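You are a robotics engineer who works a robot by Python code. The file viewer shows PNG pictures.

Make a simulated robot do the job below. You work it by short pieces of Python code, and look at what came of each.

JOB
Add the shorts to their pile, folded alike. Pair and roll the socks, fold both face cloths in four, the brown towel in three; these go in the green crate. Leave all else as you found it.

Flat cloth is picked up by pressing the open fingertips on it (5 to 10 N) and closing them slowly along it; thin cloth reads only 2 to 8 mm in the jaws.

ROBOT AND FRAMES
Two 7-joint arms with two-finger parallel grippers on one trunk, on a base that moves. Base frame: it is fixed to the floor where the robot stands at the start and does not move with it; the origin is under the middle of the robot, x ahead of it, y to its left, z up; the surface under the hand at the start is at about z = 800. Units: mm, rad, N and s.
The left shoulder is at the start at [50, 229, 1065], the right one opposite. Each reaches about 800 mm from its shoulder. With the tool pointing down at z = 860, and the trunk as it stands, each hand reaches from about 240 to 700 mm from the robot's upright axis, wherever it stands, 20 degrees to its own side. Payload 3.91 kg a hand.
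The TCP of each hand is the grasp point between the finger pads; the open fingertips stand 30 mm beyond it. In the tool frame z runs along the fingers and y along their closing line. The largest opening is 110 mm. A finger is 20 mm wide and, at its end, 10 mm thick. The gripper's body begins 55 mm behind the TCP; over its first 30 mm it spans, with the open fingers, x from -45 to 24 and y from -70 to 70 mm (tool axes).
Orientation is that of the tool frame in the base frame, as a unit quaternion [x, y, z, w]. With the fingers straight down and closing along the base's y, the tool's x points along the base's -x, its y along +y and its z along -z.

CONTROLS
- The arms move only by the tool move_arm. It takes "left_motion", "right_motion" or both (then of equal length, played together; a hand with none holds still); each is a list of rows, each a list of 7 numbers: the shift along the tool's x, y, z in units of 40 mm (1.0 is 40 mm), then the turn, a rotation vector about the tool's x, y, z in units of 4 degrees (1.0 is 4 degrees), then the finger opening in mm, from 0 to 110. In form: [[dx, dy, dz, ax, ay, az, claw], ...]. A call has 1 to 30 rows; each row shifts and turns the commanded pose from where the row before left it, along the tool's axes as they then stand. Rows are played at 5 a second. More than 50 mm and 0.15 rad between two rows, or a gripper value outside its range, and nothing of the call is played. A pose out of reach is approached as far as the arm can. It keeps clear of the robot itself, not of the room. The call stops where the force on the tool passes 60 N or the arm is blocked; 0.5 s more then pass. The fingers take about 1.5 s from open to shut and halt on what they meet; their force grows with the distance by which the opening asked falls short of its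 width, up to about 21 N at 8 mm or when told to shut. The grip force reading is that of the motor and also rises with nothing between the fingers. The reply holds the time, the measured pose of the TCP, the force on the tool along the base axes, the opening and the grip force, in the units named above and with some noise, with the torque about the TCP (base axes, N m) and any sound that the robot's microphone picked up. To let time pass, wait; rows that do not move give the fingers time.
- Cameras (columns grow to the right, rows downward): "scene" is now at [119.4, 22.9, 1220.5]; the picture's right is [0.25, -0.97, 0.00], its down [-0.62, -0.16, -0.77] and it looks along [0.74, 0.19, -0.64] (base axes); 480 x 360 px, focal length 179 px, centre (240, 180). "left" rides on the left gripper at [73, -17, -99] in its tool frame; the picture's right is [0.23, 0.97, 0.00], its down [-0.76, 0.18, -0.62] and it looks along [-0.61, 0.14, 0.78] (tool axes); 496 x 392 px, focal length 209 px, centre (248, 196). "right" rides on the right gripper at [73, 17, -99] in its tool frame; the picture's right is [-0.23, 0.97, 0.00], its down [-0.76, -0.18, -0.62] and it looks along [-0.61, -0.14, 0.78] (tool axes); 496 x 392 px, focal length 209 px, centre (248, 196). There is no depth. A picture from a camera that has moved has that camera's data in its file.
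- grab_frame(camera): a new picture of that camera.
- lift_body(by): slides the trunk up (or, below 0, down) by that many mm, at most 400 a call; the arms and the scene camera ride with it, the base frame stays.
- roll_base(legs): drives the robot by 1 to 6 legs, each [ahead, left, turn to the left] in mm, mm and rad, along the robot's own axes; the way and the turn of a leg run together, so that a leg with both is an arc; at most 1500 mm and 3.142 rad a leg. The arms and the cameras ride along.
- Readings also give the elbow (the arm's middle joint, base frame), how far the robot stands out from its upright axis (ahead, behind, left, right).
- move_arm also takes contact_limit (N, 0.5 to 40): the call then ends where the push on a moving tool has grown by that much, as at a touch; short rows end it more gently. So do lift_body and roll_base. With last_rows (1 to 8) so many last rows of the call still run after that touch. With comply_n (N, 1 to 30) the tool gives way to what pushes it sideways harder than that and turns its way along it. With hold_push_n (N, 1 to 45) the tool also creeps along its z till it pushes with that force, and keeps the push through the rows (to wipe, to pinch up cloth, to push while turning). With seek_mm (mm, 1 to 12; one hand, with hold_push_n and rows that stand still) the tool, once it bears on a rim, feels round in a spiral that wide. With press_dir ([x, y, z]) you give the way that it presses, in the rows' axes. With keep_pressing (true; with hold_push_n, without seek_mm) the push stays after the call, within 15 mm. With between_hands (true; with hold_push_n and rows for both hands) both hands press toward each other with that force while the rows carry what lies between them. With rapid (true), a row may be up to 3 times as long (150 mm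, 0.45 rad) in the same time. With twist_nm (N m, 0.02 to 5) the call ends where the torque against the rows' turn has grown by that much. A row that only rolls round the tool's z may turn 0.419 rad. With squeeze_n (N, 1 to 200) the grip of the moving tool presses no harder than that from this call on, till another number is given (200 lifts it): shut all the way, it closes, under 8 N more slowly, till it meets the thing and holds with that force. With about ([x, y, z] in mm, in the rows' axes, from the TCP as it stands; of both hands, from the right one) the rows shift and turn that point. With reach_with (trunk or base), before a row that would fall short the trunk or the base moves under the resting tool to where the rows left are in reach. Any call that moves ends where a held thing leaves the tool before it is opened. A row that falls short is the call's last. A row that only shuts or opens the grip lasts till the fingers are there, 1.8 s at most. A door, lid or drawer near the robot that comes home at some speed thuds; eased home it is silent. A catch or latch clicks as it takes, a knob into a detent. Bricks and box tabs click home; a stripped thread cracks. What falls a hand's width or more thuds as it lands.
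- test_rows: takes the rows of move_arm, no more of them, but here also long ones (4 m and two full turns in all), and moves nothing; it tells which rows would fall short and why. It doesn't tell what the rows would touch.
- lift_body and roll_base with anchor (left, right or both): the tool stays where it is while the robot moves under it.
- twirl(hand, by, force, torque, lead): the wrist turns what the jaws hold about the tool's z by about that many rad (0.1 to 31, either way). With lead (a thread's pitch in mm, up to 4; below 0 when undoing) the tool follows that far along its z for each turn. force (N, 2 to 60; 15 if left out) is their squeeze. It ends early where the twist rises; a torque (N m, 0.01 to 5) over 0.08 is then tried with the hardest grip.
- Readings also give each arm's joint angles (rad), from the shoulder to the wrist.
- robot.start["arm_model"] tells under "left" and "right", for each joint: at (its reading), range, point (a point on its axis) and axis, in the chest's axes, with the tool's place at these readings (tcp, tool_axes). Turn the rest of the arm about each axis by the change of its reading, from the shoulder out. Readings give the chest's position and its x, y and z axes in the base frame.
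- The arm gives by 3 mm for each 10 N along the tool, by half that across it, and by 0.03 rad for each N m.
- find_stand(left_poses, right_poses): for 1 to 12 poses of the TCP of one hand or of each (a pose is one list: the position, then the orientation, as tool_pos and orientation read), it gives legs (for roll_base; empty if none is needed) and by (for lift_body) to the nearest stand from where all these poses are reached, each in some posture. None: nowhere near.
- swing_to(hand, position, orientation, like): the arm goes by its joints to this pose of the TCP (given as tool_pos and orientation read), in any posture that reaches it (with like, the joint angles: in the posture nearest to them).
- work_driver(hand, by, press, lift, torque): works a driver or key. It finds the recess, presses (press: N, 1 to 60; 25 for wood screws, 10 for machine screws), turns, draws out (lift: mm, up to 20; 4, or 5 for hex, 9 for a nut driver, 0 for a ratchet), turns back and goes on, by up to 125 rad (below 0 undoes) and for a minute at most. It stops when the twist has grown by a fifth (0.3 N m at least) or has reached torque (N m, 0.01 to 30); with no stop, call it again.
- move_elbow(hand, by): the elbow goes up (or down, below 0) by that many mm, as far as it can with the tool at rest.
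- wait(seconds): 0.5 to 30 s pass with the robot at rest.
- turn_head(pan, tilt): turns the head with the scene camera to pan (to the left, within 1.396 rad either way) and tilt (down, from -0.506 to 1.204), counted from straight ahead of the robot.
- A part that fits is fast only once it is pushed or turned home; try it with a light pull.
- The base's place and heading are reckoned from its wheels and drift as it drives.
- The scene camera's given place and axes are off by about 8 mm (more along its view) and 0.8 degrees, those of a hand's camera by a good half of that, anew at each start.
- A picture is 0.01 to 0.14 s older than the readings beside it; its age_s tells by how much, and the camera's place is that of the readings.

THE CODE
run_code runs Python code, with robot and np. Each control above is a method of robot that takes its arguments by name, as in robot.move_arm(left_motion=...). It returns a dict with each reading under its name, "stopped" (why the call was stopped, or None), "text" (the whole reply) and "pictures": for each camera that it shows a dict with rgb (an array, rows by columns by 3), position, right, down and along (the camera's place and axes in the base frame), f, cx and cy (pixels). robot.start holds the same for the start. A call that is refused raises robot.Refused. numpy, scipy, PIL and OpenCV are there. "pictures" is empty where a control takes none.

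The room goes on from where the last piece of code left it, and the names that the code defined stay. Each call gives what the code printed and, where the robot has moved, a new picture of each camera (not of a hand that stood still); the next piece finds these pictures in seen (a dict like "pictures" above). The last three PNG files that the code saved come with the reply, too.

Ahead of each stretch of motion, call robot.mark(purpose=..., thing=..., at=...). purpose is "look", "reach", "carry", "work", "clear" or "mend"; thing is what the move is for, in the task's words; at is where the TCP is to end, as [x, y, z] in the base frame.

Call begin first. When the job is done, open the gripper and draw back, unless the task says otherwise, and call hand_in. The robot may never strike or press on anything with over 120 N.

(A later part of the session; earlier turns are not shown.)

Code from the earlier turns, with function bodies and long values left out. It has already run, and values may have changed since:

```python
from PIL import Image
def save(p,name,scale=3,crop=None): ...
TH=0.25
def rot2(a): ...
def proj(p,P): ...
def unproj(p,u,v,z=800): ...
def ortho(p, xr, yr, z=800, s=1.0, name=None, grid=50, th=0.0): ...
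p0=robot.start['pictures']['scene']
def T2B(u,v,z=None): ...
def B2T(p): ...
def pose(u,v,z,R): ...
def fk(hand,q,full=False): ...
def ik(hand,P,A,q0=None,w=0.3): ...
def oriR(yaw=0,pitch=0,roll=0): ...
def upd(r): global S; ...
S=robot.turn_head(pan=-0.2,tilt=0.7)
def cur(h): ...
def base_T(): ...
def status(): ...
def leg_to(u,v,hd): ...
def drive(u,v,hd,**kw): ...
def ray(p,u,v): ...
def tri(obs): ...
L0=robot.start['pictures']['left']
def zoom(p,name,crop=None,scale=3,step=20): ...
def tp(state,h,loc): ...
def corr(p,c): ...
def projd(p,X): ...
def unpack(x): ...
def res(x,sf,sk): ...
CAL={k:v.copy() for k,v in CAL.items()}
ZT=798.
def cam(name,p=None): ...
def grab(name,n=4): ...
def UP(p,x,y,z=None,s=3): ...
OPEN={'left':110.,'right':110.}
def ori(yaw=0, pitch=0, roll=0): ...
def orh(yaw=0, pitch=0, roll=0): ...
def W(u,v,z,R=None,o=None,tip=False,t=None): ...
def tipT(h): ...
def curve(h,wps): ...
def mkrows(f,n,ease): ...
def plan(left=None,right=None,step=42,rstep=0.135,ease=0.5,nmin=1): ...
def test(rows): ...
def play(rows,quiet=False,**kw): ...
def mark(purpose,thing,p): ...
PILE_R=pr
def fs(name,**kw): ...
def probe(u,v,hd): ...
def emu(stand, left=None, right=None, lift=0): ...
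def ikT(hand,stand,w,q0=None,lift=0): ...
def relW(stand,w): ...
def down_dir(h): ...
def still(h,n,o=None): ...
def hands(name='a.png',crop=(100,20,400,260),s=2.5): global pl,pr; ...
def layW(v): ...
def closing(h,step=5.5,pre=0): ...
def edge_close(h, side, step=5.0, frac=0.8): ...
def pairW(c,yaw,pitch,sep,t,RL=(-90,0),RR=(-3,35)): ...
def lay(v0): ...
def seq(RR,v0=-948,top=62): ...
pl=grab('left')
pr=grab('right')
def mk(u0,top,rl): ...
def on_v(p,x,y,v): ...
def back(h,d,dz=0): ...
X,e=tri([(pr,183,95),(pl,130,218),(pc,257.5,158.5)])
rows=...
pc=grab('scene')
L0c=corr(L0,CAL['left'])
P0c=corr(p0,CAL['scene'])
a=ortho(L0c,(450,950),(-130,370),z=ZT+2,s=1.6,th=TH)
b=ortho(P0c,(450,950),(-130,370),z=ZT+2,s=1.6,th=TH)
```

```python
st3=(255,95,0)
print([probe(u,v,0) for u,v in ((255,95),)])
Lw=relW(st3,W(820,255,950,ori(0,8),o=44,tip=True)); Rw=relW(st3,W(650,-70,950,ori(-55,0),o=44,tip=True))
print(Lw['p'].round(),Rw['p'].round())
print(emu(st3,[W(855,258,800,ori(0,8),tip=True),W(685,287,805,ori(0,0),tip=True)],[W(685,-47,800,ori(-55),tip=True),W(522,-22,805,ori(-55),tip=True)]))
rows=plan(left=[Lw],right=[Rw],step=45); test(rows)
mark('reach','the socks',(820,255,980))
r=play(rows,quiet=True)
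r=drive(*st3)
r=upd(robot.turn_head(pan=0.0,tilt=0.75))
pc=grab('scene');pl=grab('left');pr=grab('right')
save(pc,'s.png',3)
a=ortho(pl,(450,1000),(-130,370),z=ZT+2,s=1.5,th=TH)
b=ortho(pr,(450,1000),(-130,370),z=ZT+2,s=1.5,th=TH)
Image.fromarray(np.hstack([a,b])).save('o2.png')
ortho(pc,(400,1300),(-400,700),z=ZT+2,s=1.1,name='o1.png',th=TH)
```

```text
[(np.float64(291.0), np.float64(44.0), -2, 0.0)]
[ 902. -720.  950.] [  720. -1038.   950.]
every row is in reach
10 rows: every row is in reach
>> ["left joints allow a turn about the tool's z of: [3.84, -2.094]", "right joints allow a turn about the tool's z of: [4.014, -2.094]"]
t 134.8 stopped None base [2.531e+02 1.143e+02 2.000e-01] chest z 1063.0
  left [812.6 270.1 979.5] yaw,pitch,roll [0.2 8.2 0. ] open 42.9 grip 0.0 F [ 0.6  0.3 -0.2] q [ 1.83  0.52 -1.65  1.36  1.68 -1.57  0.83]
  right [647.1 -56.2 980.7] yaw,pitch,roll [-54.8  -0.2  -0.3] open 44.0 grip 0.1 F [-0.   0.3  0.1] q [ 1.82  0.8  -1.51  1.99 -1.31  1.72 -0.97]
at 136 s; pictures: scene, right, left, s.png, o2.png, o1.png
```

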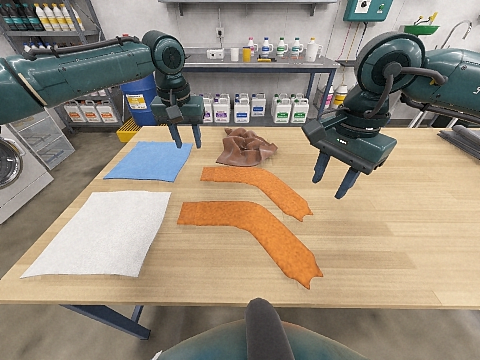

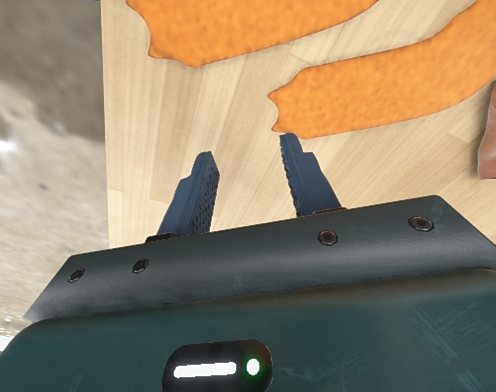

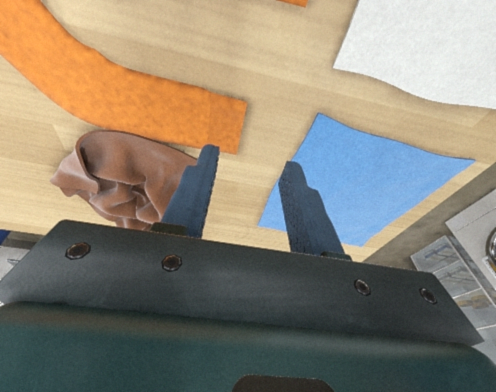

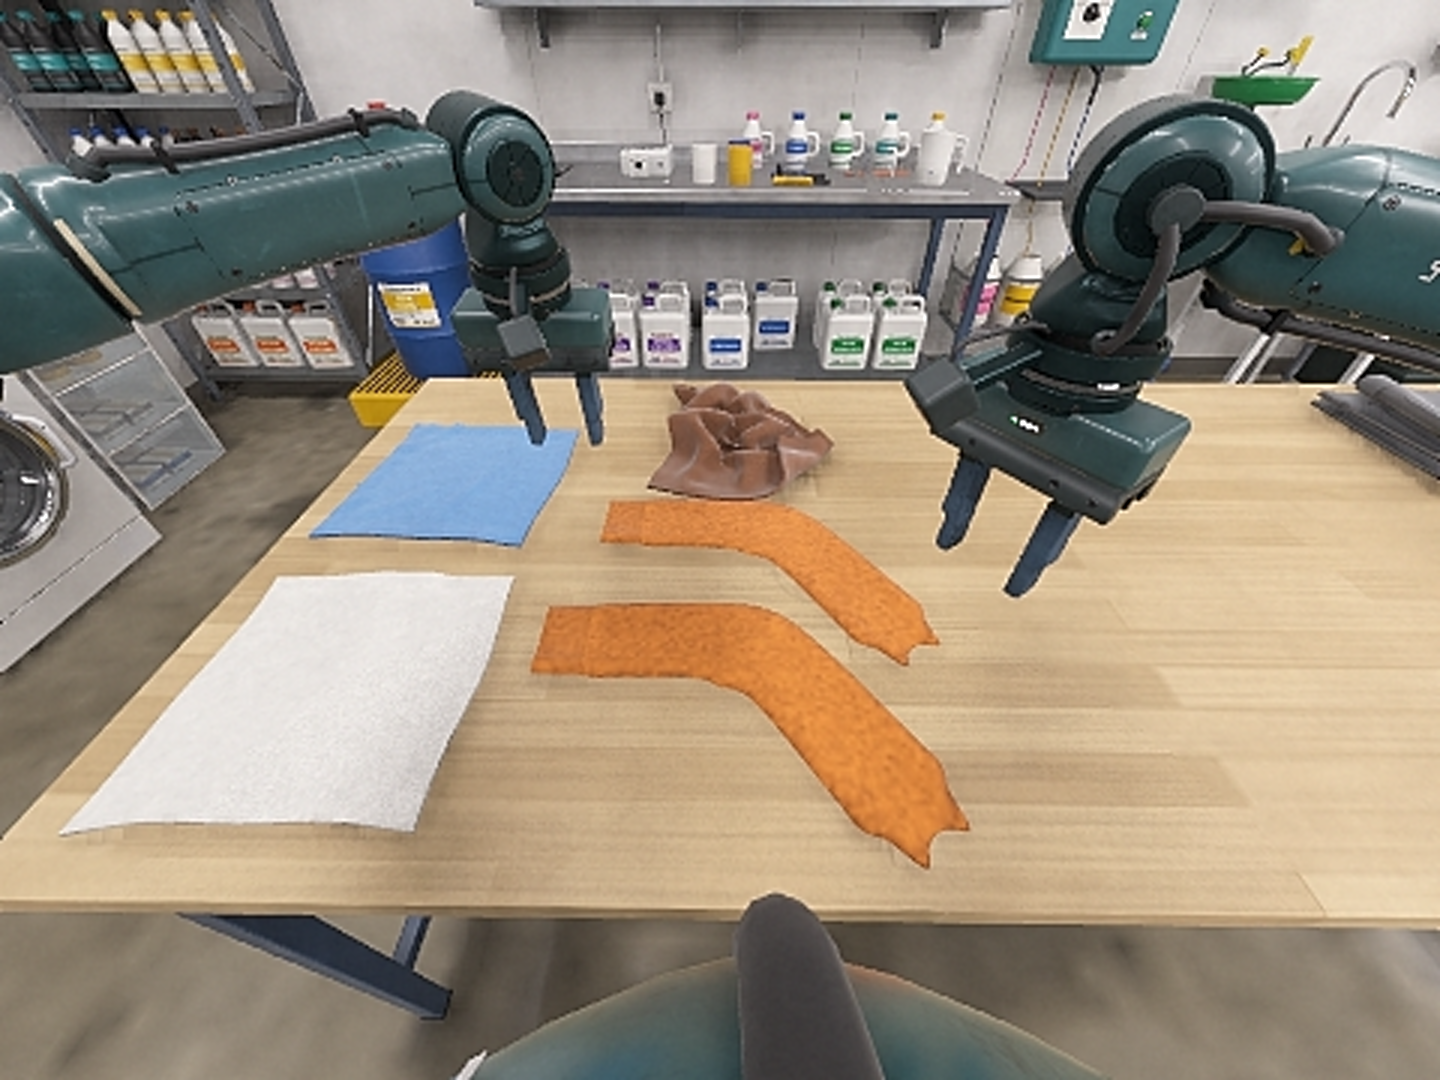

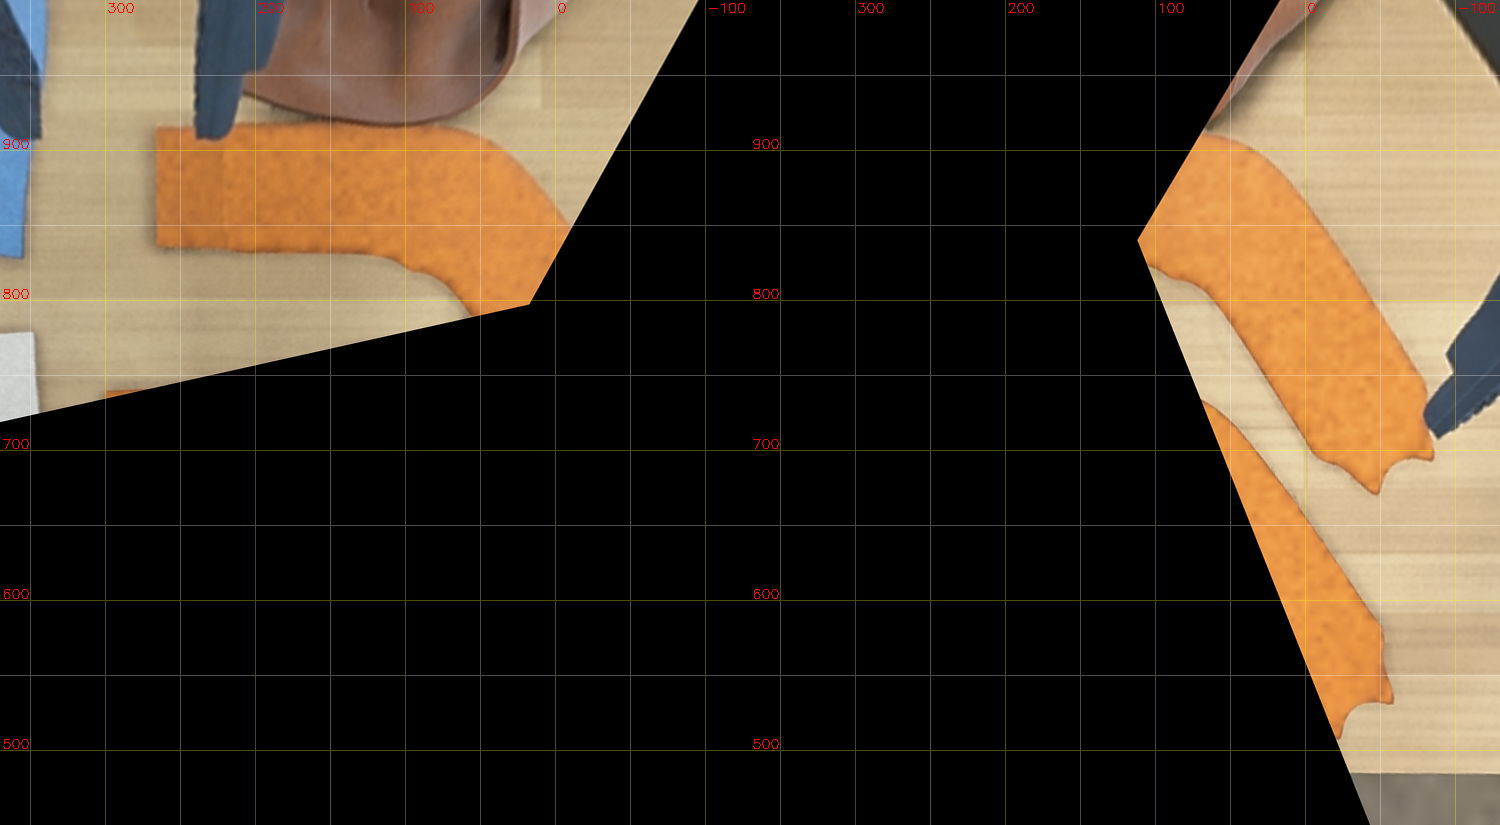

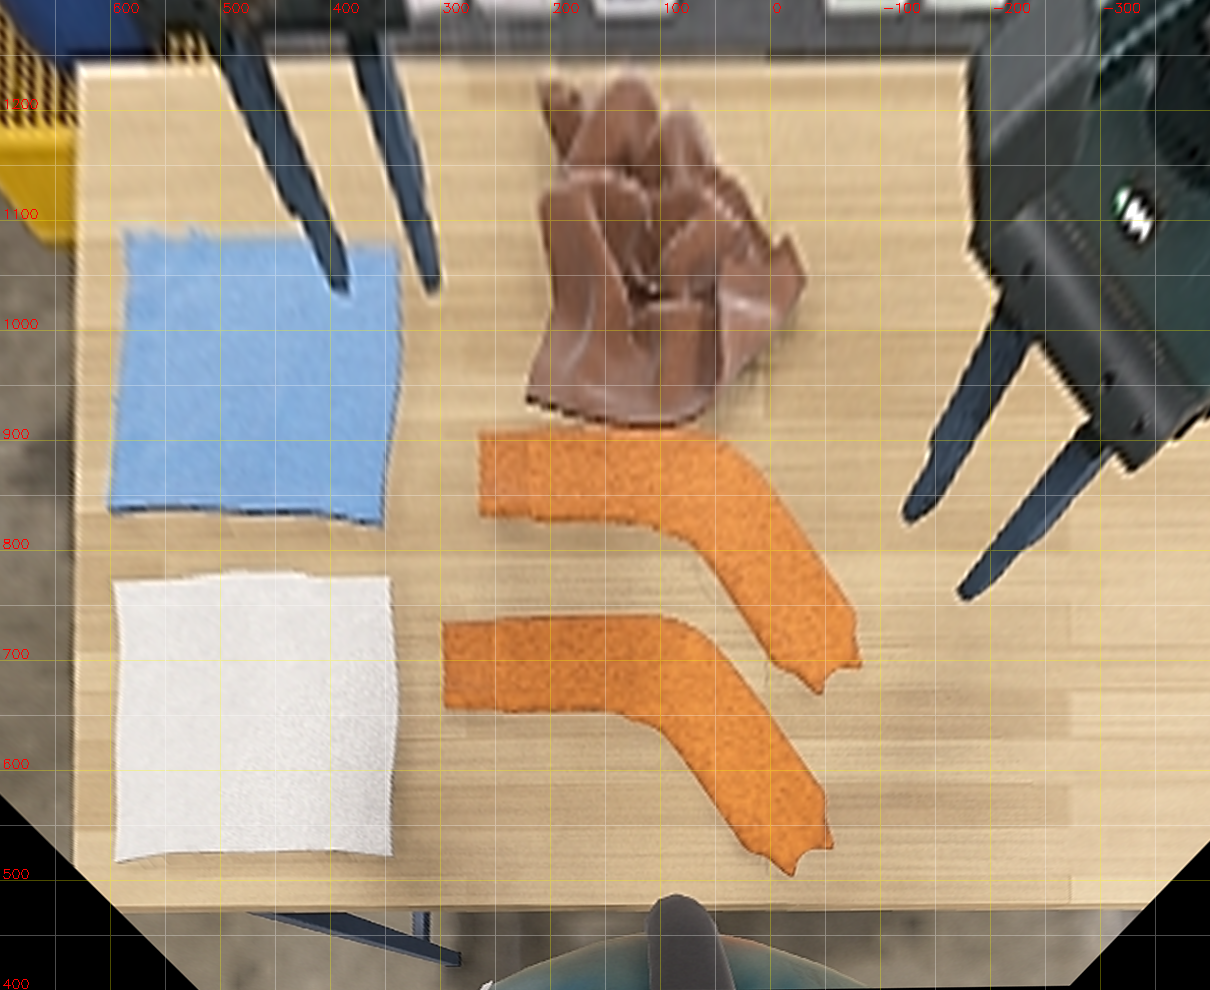

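```python
def edge_close(h,side,step=5.,frac=0.8):
    o=OPEN[h]; rows=[]
    while o-step>9: o-=step; rows.append([0,side*frac*step/2/40,0,0,0,0,float(o)])
    rows+=[[0,0,0,0,0,0,5.],[0,0,0,0,0,0,0.]]
    return rows
rows=plan(left=[W(872,249,ZT+50,orh(0,2,-1.5),tip=True,t=0.7),W(875,248,ZT+12,orh(0,0,-1.5),tip=True,t=1)],
          right=[W(700,-53,ZT+50,orh(-57,0,1.5),tip=True,t=0.7),W(703,-52,ZT+10,tip=True,t=1)],step=32)
test(rows)
mark('reach','the socks',(875,248,ZT+32))
r=play(rows,quiet=True)
r=play({'left':still('left',7),'right':still('right',7)},hold_push_n=7)
print(tipT('left'),tipT('right'))
hands('b.png')
if min(S['left_contact_force'][2],S['right_contact_force'][2])>4:
    r=play({'left':edge_close('left',-1,frac=0.6),'right':edge_close('right',+1,frac=0.6)},hold_push_n=7)
    hands()
```

```text
7 rows: every row is in reach
>> ["left joints allow a turn about the tool's z of: [3.491, -2.443]", "right joints allow a turn about the tool's z of: [4.014, -1.92]"]
>> ["left joints allow a turn about the tool's z of: [3.491, -2.443]", "right joints allow a turn about the tool's z of: [4.014, -1.92]"]
t 139.4 stopped None base [2.531e+02 1.143e+02 2.000e-01] chest z 1063.4
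  left [874.5 249.1 832.2] yaw,pitch,roll [-0.2  0.3 -1.6] open 42.9 grip 0.1 F [-0.1  1.3  7.4] q [ 1.54  0.22 -1.69  0.76  1.66 -1.45  0.53]
  right [702.6 -52.2 827.6] yaw,pitch,roll [-56.8   1.5   0.9] open 43.8 grip 0.0 F [-0.2 -1.1  6.5] q [ 1.52  0.74 -1.66  1.83 -1.66  1.44 -1.04]
[874.64329373 248.22217394 802.21272757] [703.42069555 -51.68314361 797.61392139]
>> ["left joints allow a turn about the tool's z of: [3.491, -2.443]", "right joints allow a turn about the tool's z of: [4.014, -1.92]"]
t 146.2 stopped None base [2.530e+02 1.143e+02 2.000e-01] chest z 1063.4
  left [874.6 238.2 832.8] yaw,pitch,roll [-0.2  0.  -1.7] open 5.9 grip 3.0 F [ 0.4 -0.5  6.3] q [ 1.54  0.19 -1.68  0.73  1.66 -1.46  0.53]
  right [710.3 -46.8 828. ] yaw,pitch,roll [-57.    1.6   1. ] open 3.3 grip 20.9 F [-0.5 -0.5  7.7] q [ 1.52  0.72 -1.65  1.8  -1.65  1.44 -1.05]
at 146 s; pictures: scene, right, left, b.png, a.png
```

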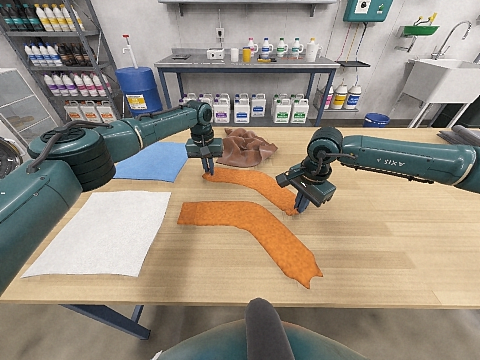

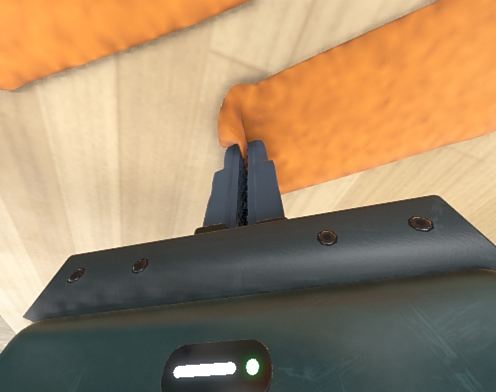

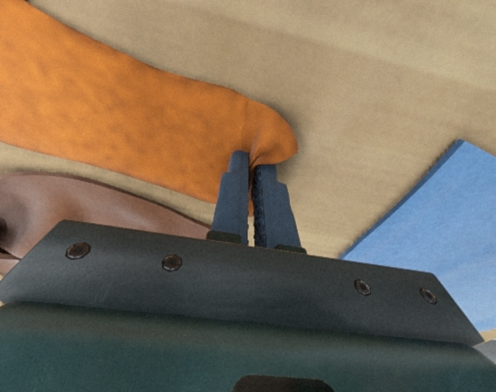

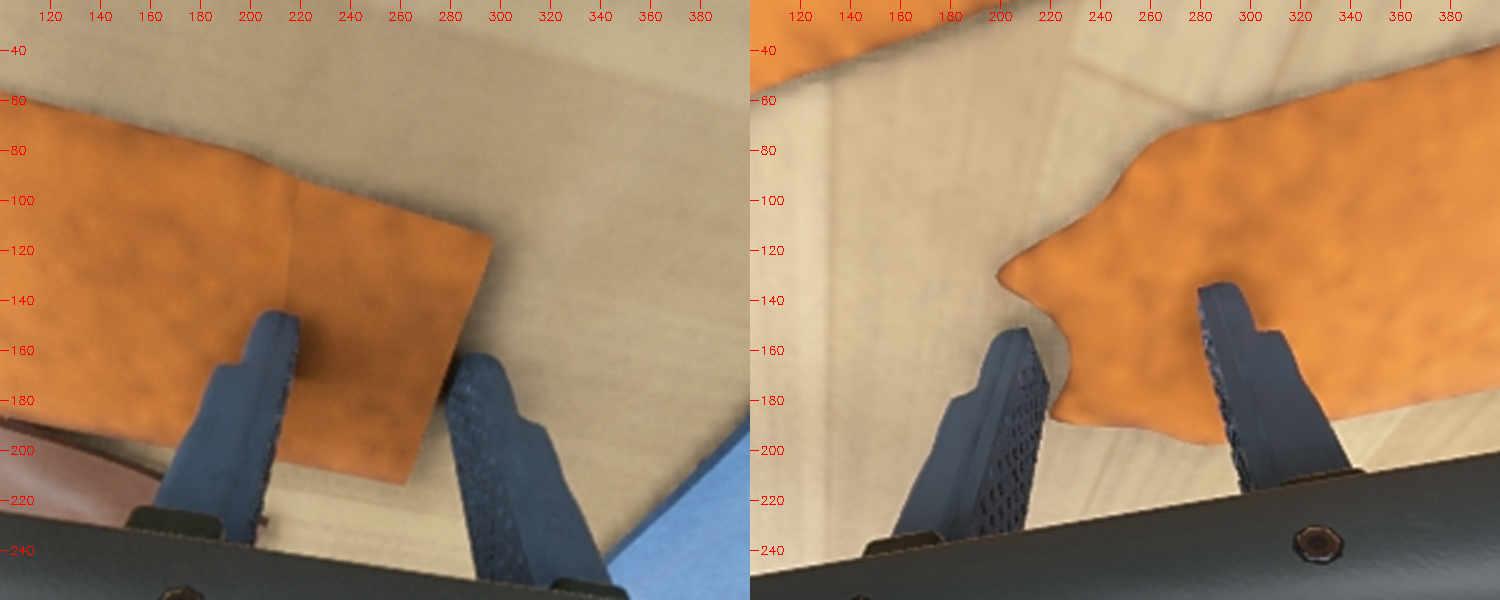

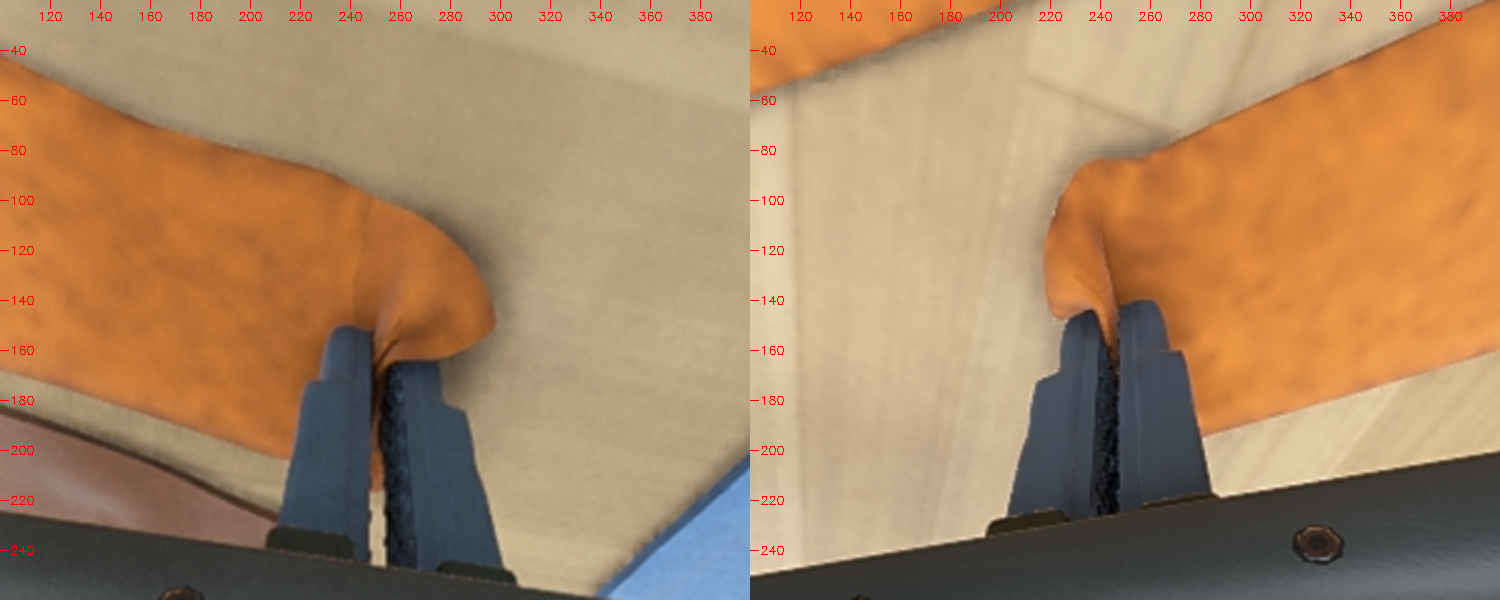

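```python
mark('carry','the socks',(699,262,ZT+42))
r=play({'left':[[0,0,-0.06,0,0,0,0.],[0,0,0,0,0,0,0.]],'right':[[0,0,-0.06,0,0,0,0.],[0,0,0,0,0,0,0.]]},quiet=True)
rows=plan(left=[W(845,230,ZT+70,orh(0,0,0),tip=True,t=0.5),W(782,224,ZT+96,tip=True,t=1)],
          right=[W(688,-46,ZT+66,orh(-57,0,0),tip=True,t=0.5),W(636,-54,ZT+92,tip=True,t=1)],step=25)
r=play(rows)
hands(crop=(0,0,496,260),s=1.55)
pc=grab('scene'); zoom(pc,'s.png',(130,130,370,310),5)
```

```text
>> ["left joints allow a turn about the tool's z of: [3.491, -2.443]", "right joints allow a turn about the tool's z of: [4.014, -1.92]"]
>> ["left joints allow a turn about the tool's z of: [3.84, -2.094]", "right joints allow a turn about the tool's z of: [3.84, -2.094]"]
t 148.7 stopped None base [2.531e+02 1.143e+02 2.000e-01] chest z 1062.9
  left [782.5 224.9 921.8] yaw,pitch,roll [0.4 0.3 0.2] open 3.3 grip 21.0 F [ 0.6  0.2 -0.1] q [ 1.72  0.43 -1.64  1.38  1.7  -1.59  0.94]
  right [635.7 -53.5 919.3] yaw,pitch,roll [-57.   -0.1  -0.2] open 3.3 grip 21.0 F [ 0.3  0.5 -0.1] q [ 1.67  0.83 -1.53  2.09 -1.45  1.64 -0.88]
at 149 s; pictures: scene, right, left, a.png, s.png
```

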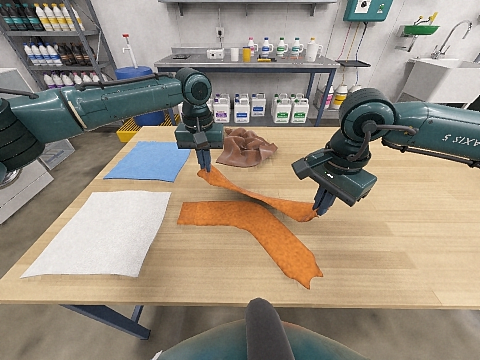

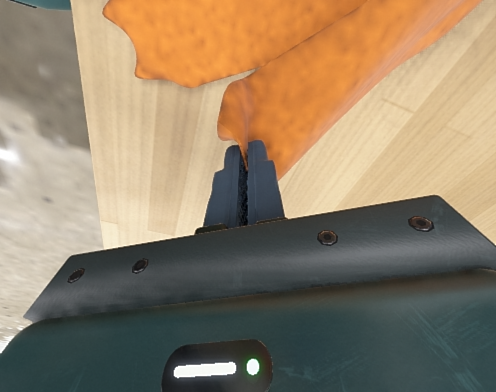

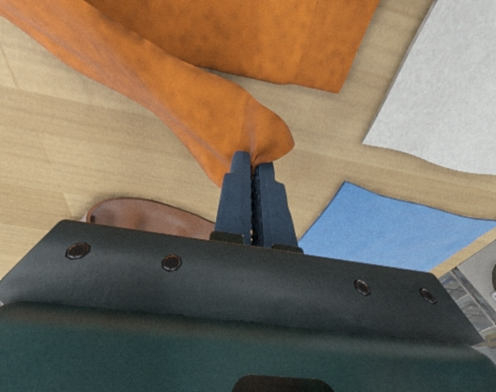

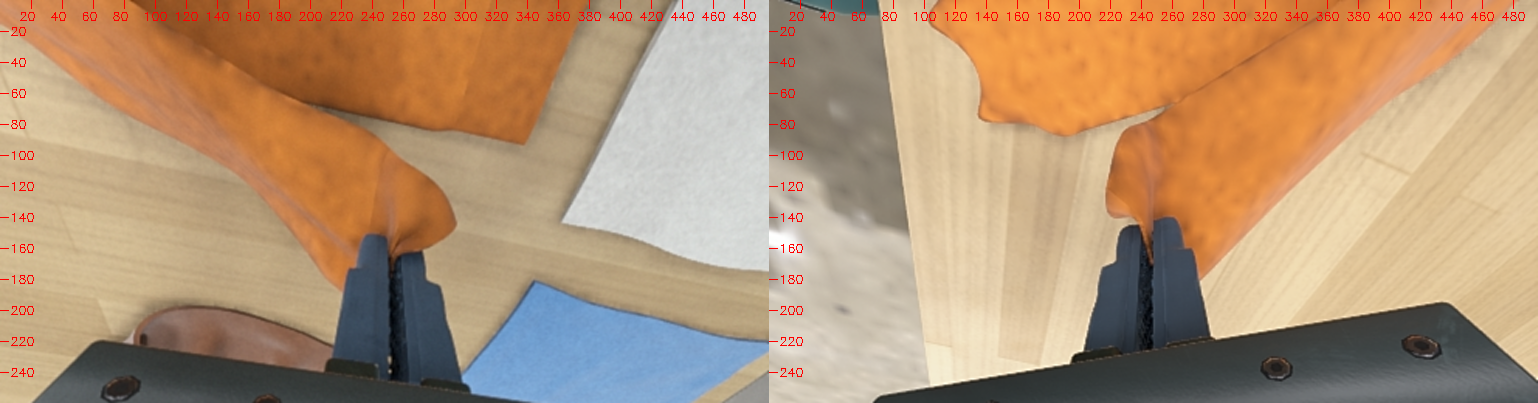

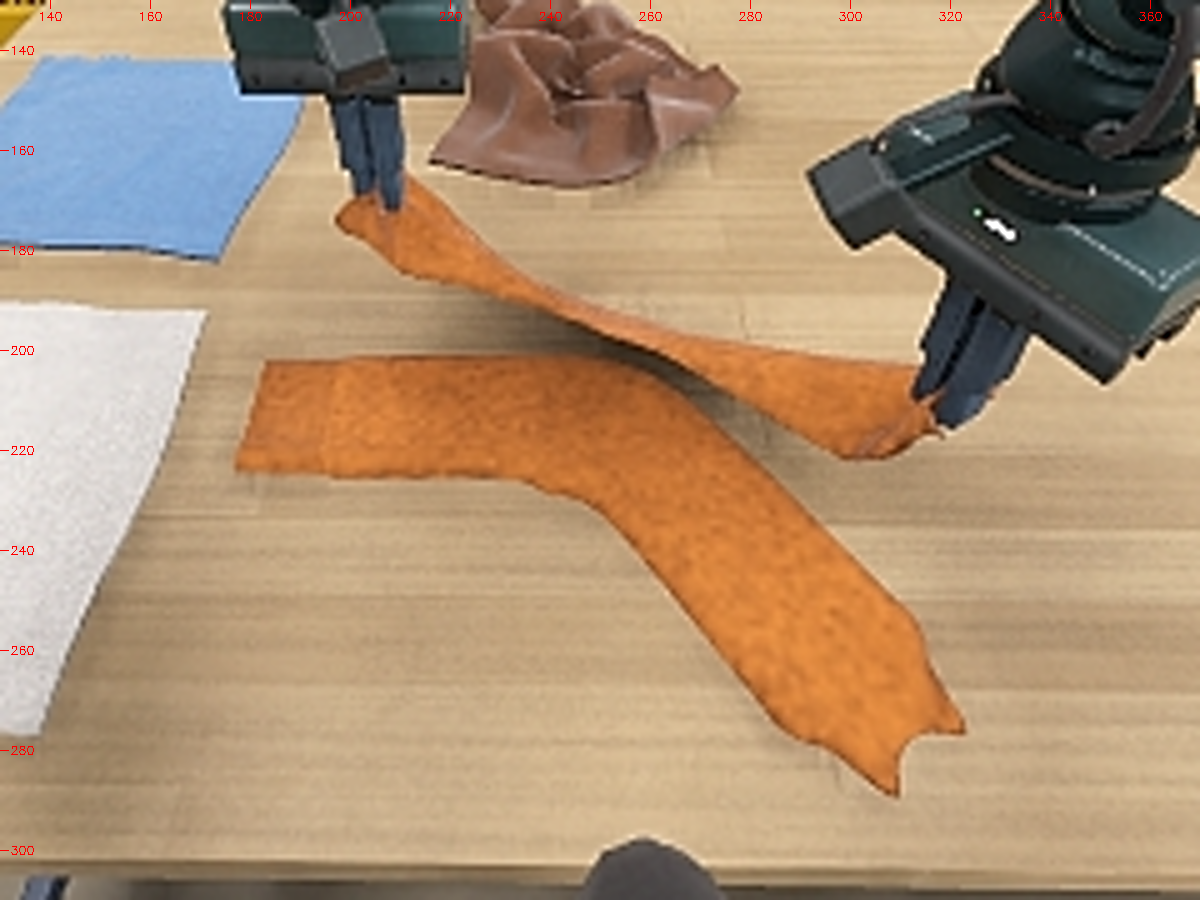

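```python
rows=plan(left=[W(728,249,ZT+66,tip=True,t=0.55),W(699,262,ZT+14,tip=True,t=1)],
          right=[W(584,-28,ZT+62,tip=True,t=0.55),W(556,-15,ZT+10,tip=True,t=1)],step=18)
test(rows)
r=play(rows)
hands(crop=(0,0,496,260),s=1.55)
pc=grab('scene'); ortho(pc,(450,850),(-130,370),z=ZT+4,s=2,name='o1.png',th=TH)
```

```text
9 rows: every row is in reach
>> ["left joints allow a turn about the tool's z of: [4.014, -1.745]", "right joints allow a turn about the tool's z of: [3.491, -2.443]"]
t 151.2 stopped None base [2.531e+02 1.143e+02 2.000e-01] chest z 1063.1
  left [698.4 262.5 842.1] yaw,pitch,roll [0.4 0.2 0.3] open 3.3 grip 21.6 F [ 0.7 -0.1 -0.1] q [ 1.61  0.68 -1.72  1.82  1.57 -1.45  1.13]
  right [556.1 -14.5 838.1] yaw,pitch,roll [-57.   -0.1  -0.1] open 3.3 grip 20.8 F [0.3 0.1 0.1] q [ 1.53  0.75 -1.67  2.34 -1.68  1.5  -0.55]
at 151 s; pictures: scene, right, left, a.png, o1.png
```

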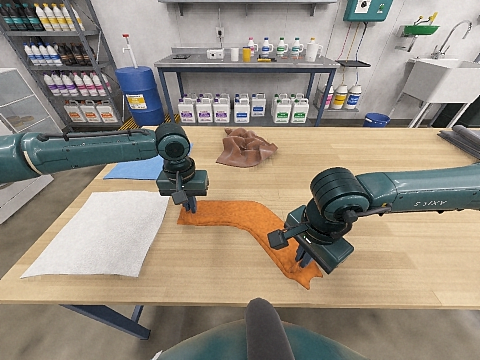

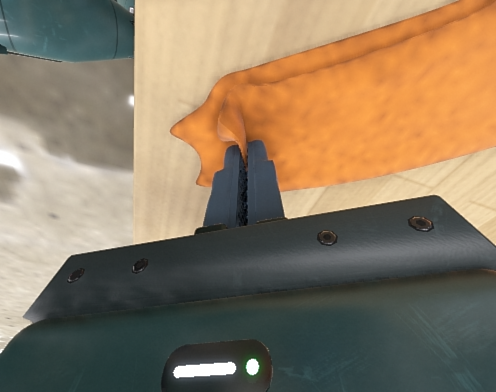

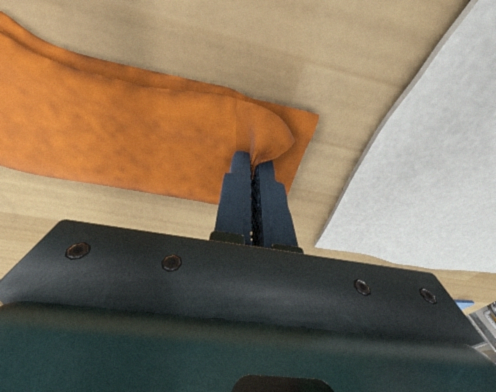

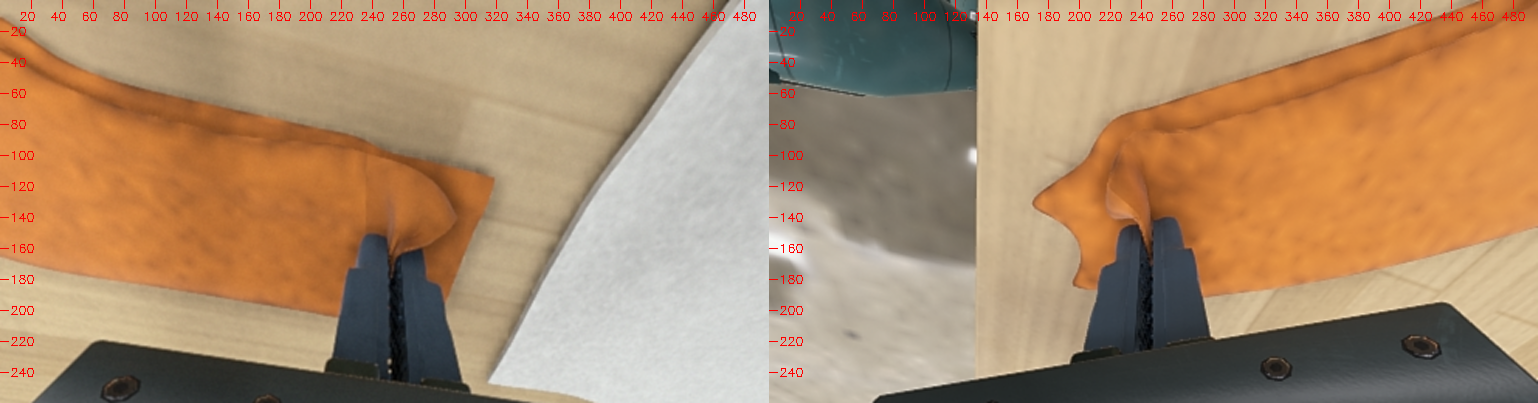

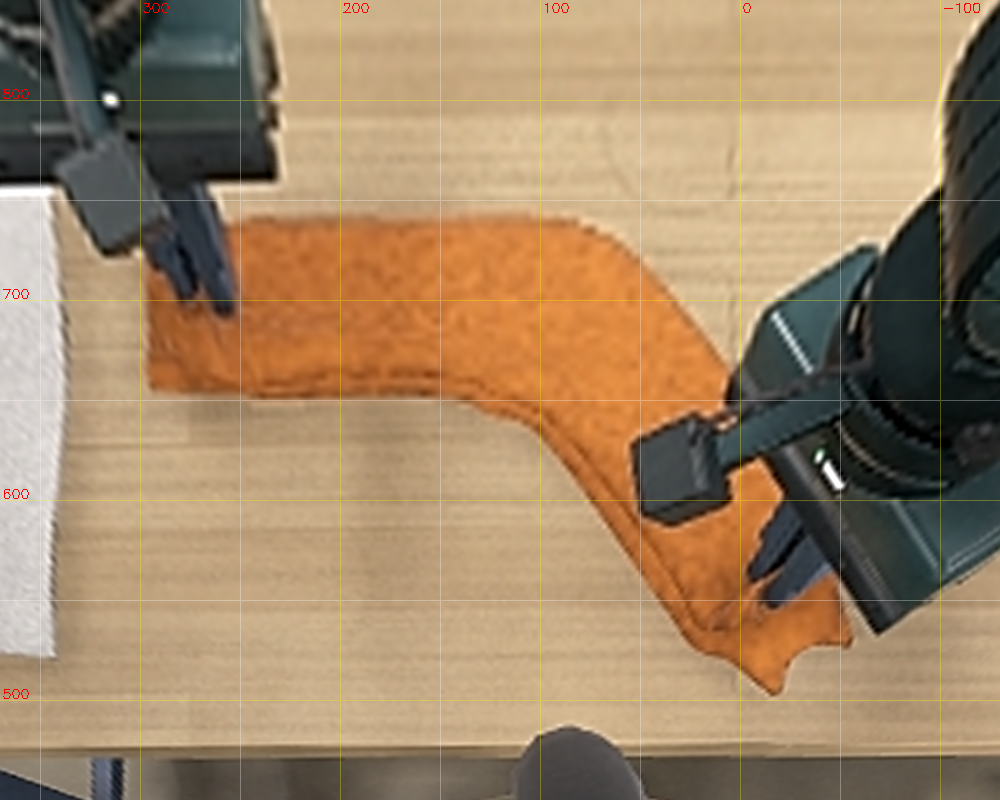

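```python
D1=np.array([0.84,0.545]); D1/=np.linalg.norm(D1); N0=np.array([527.4,-34.5])
def F(s,h,tilt=0,o=None,t=None,lat=0,yaw=-57):
    p=N0+s*D1+lat*np.array([D1[1],-D1[0]]); return W(p[0],p[1],ZT+h,orh(yaw,0,-tilt),o=o,tip=True,t=t)
mark('reach','the socks',(540,-26,ZT+31))
rows=plan(left=[W(699,274,ZT+15,o=36,tip=True,t=0.4),W(690,262,ZT+140,orh(0,0,0),o=50,tip=True,t=1)],
          right=[F(16,12,0,o=46,t=0.55),F(15,9,-1.5,o=46,t=1)],step=30,nmin=7,ease=0)
r=play(rows)
hands('b.png')
```

```text
>> ["left joints allow a turn about the tool's z of: [4.014, -1.92]", "right joints allow a turn about the tool's z of: [3.491, -2.443]"]
t 154.0 stopped None base [2.531e+02 1.143e+02 2.000e-01] chest z 1063.0
  left [690.2 262.3 967.8] yaw,pitch,roll [-0.2  0.2 -0. ] open 50.4 grip 0.1 F [ 0.4 -0.1 -0.5] q [ 1.83  0.69 -1.59  1.81  1.79 -1.66  1.12]
  right [539.7 -26.3 836.3] yaw,pitch,roll [-57.1   1.    0.6] open 45.8 grip 0.0 F [0.1 0.3 0. ] q [ 1.52  0.81 -1.68  2.42 -1.72  1.5  -0.52]
at 154 s; pictures: scene, right, left, b.png
```

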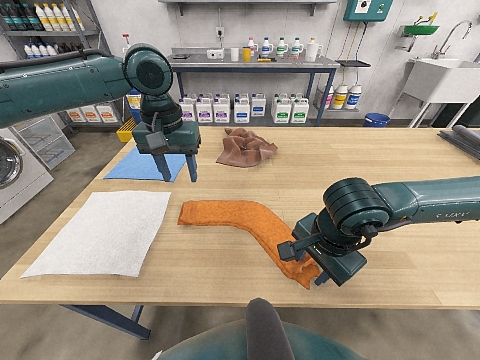

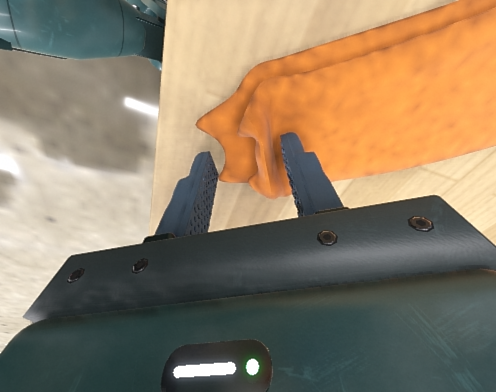

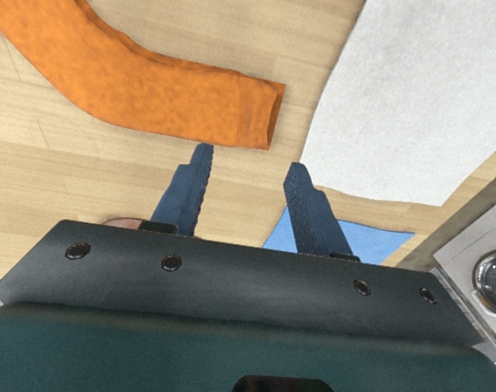

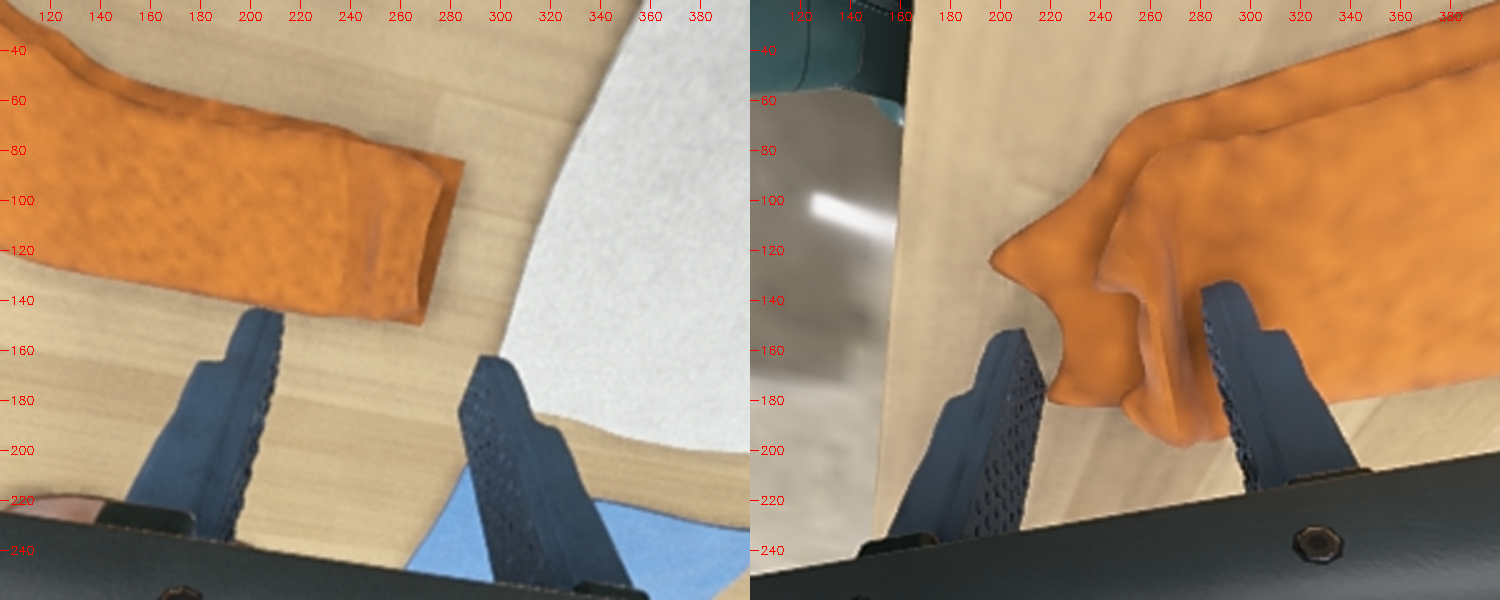

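```python
def press(h,n=5,f=7,**kw):
    r=play({h:still(h,n)},quiet=True,hold_push_n=f,**kw)
    if S[h+'_contact_force'][2]<f*0.55: r=play({h:still(h,3)},quiet=True,hold_push_n=f,**kw)
    print('pressed',h,tipT(h).round(1),S[h+'_contact_force'])
_play=play
def play(rows,quiet=False,**kw):
    n=len(next(iter(rows.values()))); k=int(np.ceil(n/30)); m=int(np.ceil(n/k))
    for i in range(0,n,m):
        r=upd(robot.move_arm(**{h+'_motion':rw[i:i+m] for h,rw in rows.items()},**kw))
        for h,rw in rows.items(): OPEN[h]=rw[i:i+m][-1][6]
        extra=[l for l in r['text'].split('\n') if not any(l.startswith(x) for x in ('t:','left_','right_','trunk','robot x','stands','chest','head')) and 'joints allow' not in l]
        if extra: print('>>',extra)
        if r['stopped']: break
    if not quiet: status()
    return r
def safe(rows,quiet=False,**kw):
    txt=robot.test_rows(**{h+'_motion':r[:30] for h,r in rows.items()})['text']
    if 'every row' not in txt: raise RuntimeError(txt)
    return play(rows,quiet,**kw)
press('right')
r=play({'right':edge_close('right',+1,step=6,frac=0.8)},hold_push_n=7)
hands('b.png')
mark('work','the socks',(610,20,ZT+35))
rows=plan(right=[F(33,5,0,t=0.1),F(46,22,15,t=0.4),F(70,25,38,t=0.75),F(82,17,48,t=1)],step=14,rstep=0.12,ease=0.3)
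r=safe(rows)
hands()
pc=grab('scene'); zoom(pc,'s.png',(200,160,370,310),6)
```

```text
pressed right [540.4 -26.1 800.6] [-0.8, -0.8, 6.1]
t 162.1 stopped None base [2.531e+02 1.143e+02 2.000e-01] chest z 1063.0
  left [690.  261.9 967.9] yaw,pitch,roll [-0.2  0.2 -0. ] open 50.4 grip 0.0 F [ 0.6 -0.1  0.1] q [ 1.83  0.69 -1.59  1.81  1.79 -1.66  1.12]
  right [551.9 -18.6 831.2] yaw,pitch,roll [-56.8   1.1   0.5] open 5.7 grip 2.8 F [-0.5 -0.3  5.2] q [ 1.5   0.78 -1.68  2.37 -1.73  1.49 -0.55]
t 165.1 stopped None base [2.531e+02 1.143e+02 2.000e-01] chest z 1062.6
  left [690.2 261.8 967.8] yaw,pitch,roll [-0.2  0.2 -0. ] open 50.4 grip 0.0 F [0.3 0.3 0.1] q [ 1.83  0.69 -1.59  1.81  1.8  -1.66  1.12]
  right [614.7  22.  834. ] yaw,pitch,roll [-66.6 -42.7 -23.2] open 3.7 grip 20.7 F [-0.7  0.4  1.3] q [ 1.63  0.18 -1.99  1.41 -0.97  1.87 -0.97]
at 165 s; pictures: scene, right, b.png, a.png, s.png
```

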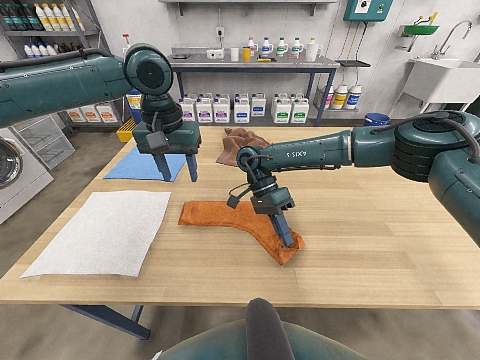

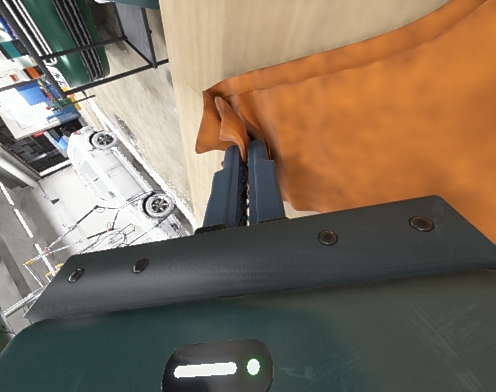

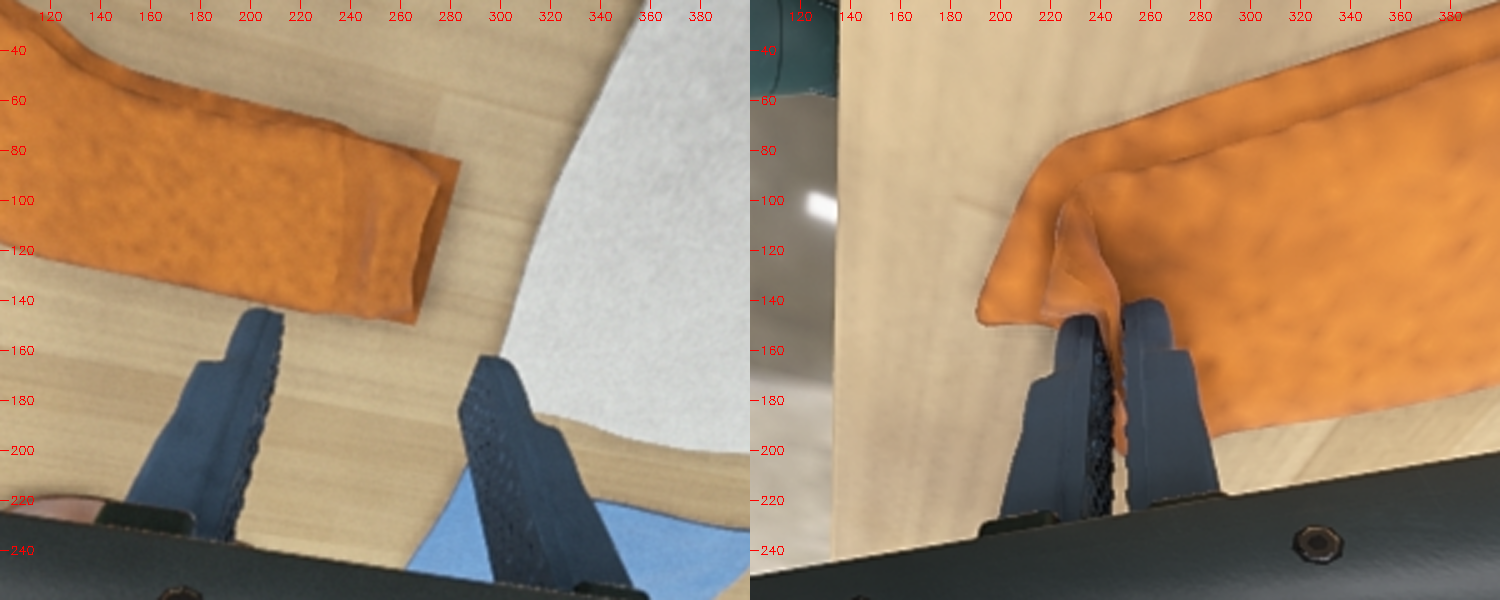

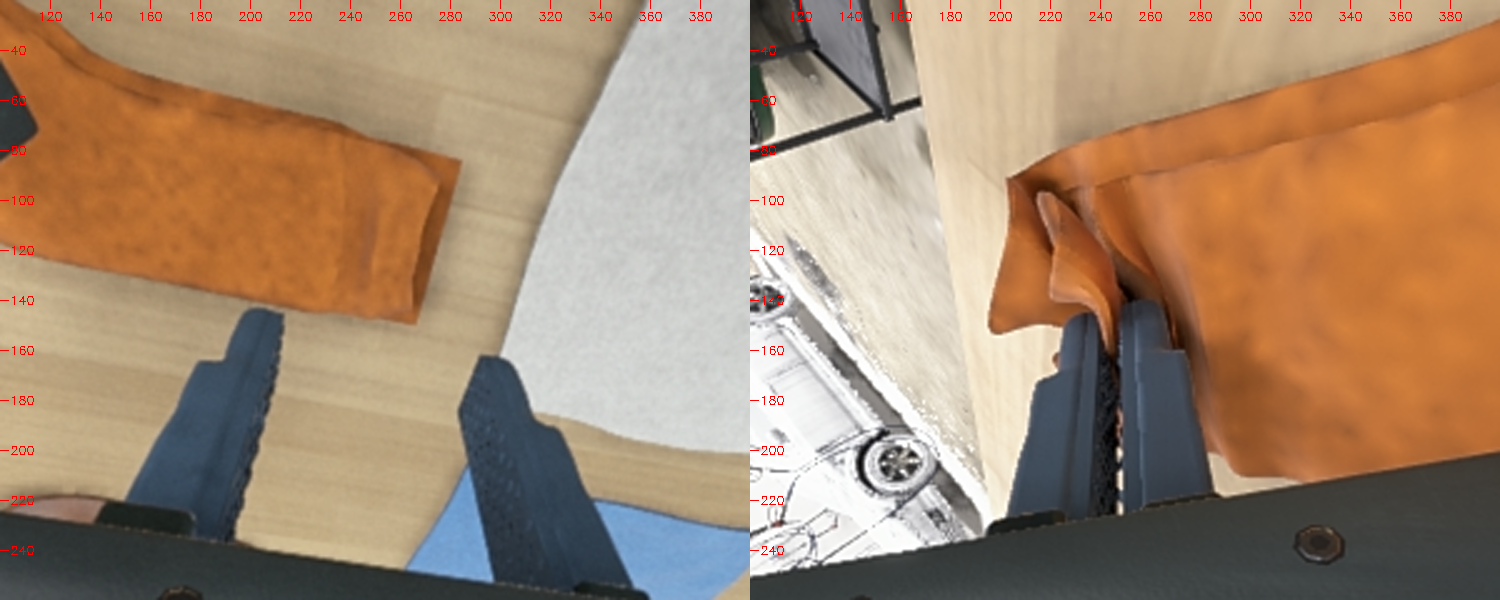

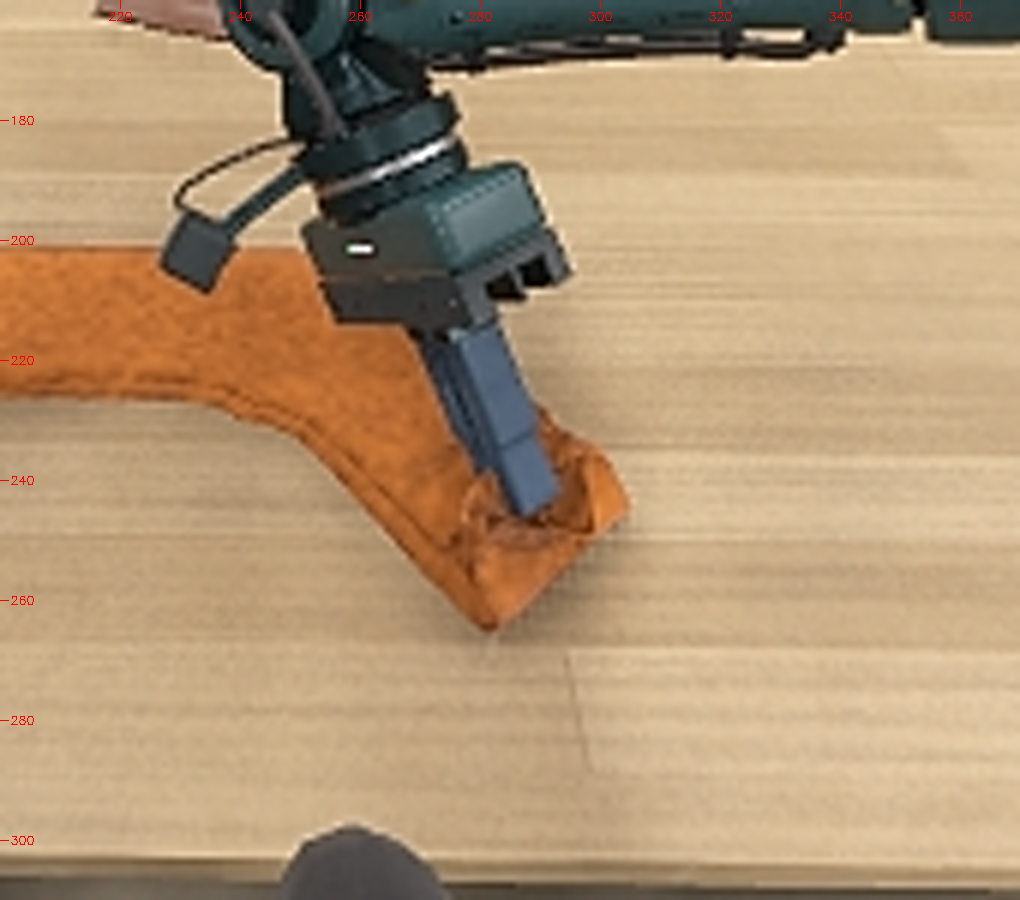

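```python
mark('work','the socks',(590,5,ZT+85))
rows=plan(right=[F(84,20,48,o=14,t=0.2),F(106,30,44,o=18,t=0.45),F(100,58,20,o=40,t=0.75),F(80,58,0,o=64,t=1)],step=25,rstep=0.14,ease=0.2)
r=safe(rows)
hands()
pc=grab('scene'); zoom(pc,'s.png',(200,160,370,310),6)
def orthoF(p,name=None,z=ZT+8,sr=(0,260),lr=(-90,90),s=3):
    # foot frame: up = along the foot
    th=TH+np.arctan2(D1[1],D1[0]); c=rot2(-np.arctan2(D1[1],D1[0]))@N0
    q=dict(p); sh=np.r_[rot2(th)@c,0]; q['position']=p['position']-sh
    return ortho(q,sr,lr,z=z,s=s,th=th,grid=20,name=name)
Image.fromarray(np.hstack([orthoF(pr),orthoF(pc)])).save('o1.png')
```

```text
t 168.0 stopped None base [2.531e+02 1.143e+02 2.000e-01] chest z 1063.2
  left [690.3 262.1 967.8] yaw,pitch,roll [-0.2  0.1 -0. ] open 50.4 grip 0.1 F [0.7 0.4 0.1] q [ 1.83  0.69 -1.59  1.81  1.79 -1.66  1.12]
  right [595.3   8.8 884.7] yaw,pitch,roll [-56.8  -0.2  -0.3] open 64.5 grip 0.0 F [ 0.2  0.6 -0.1] q [ 1.96  0.6  -1.94  2.17 -1.38  1.28 -0.66]
at 168 s; pictures: scene, right, a.png, s.png, o1.png
```

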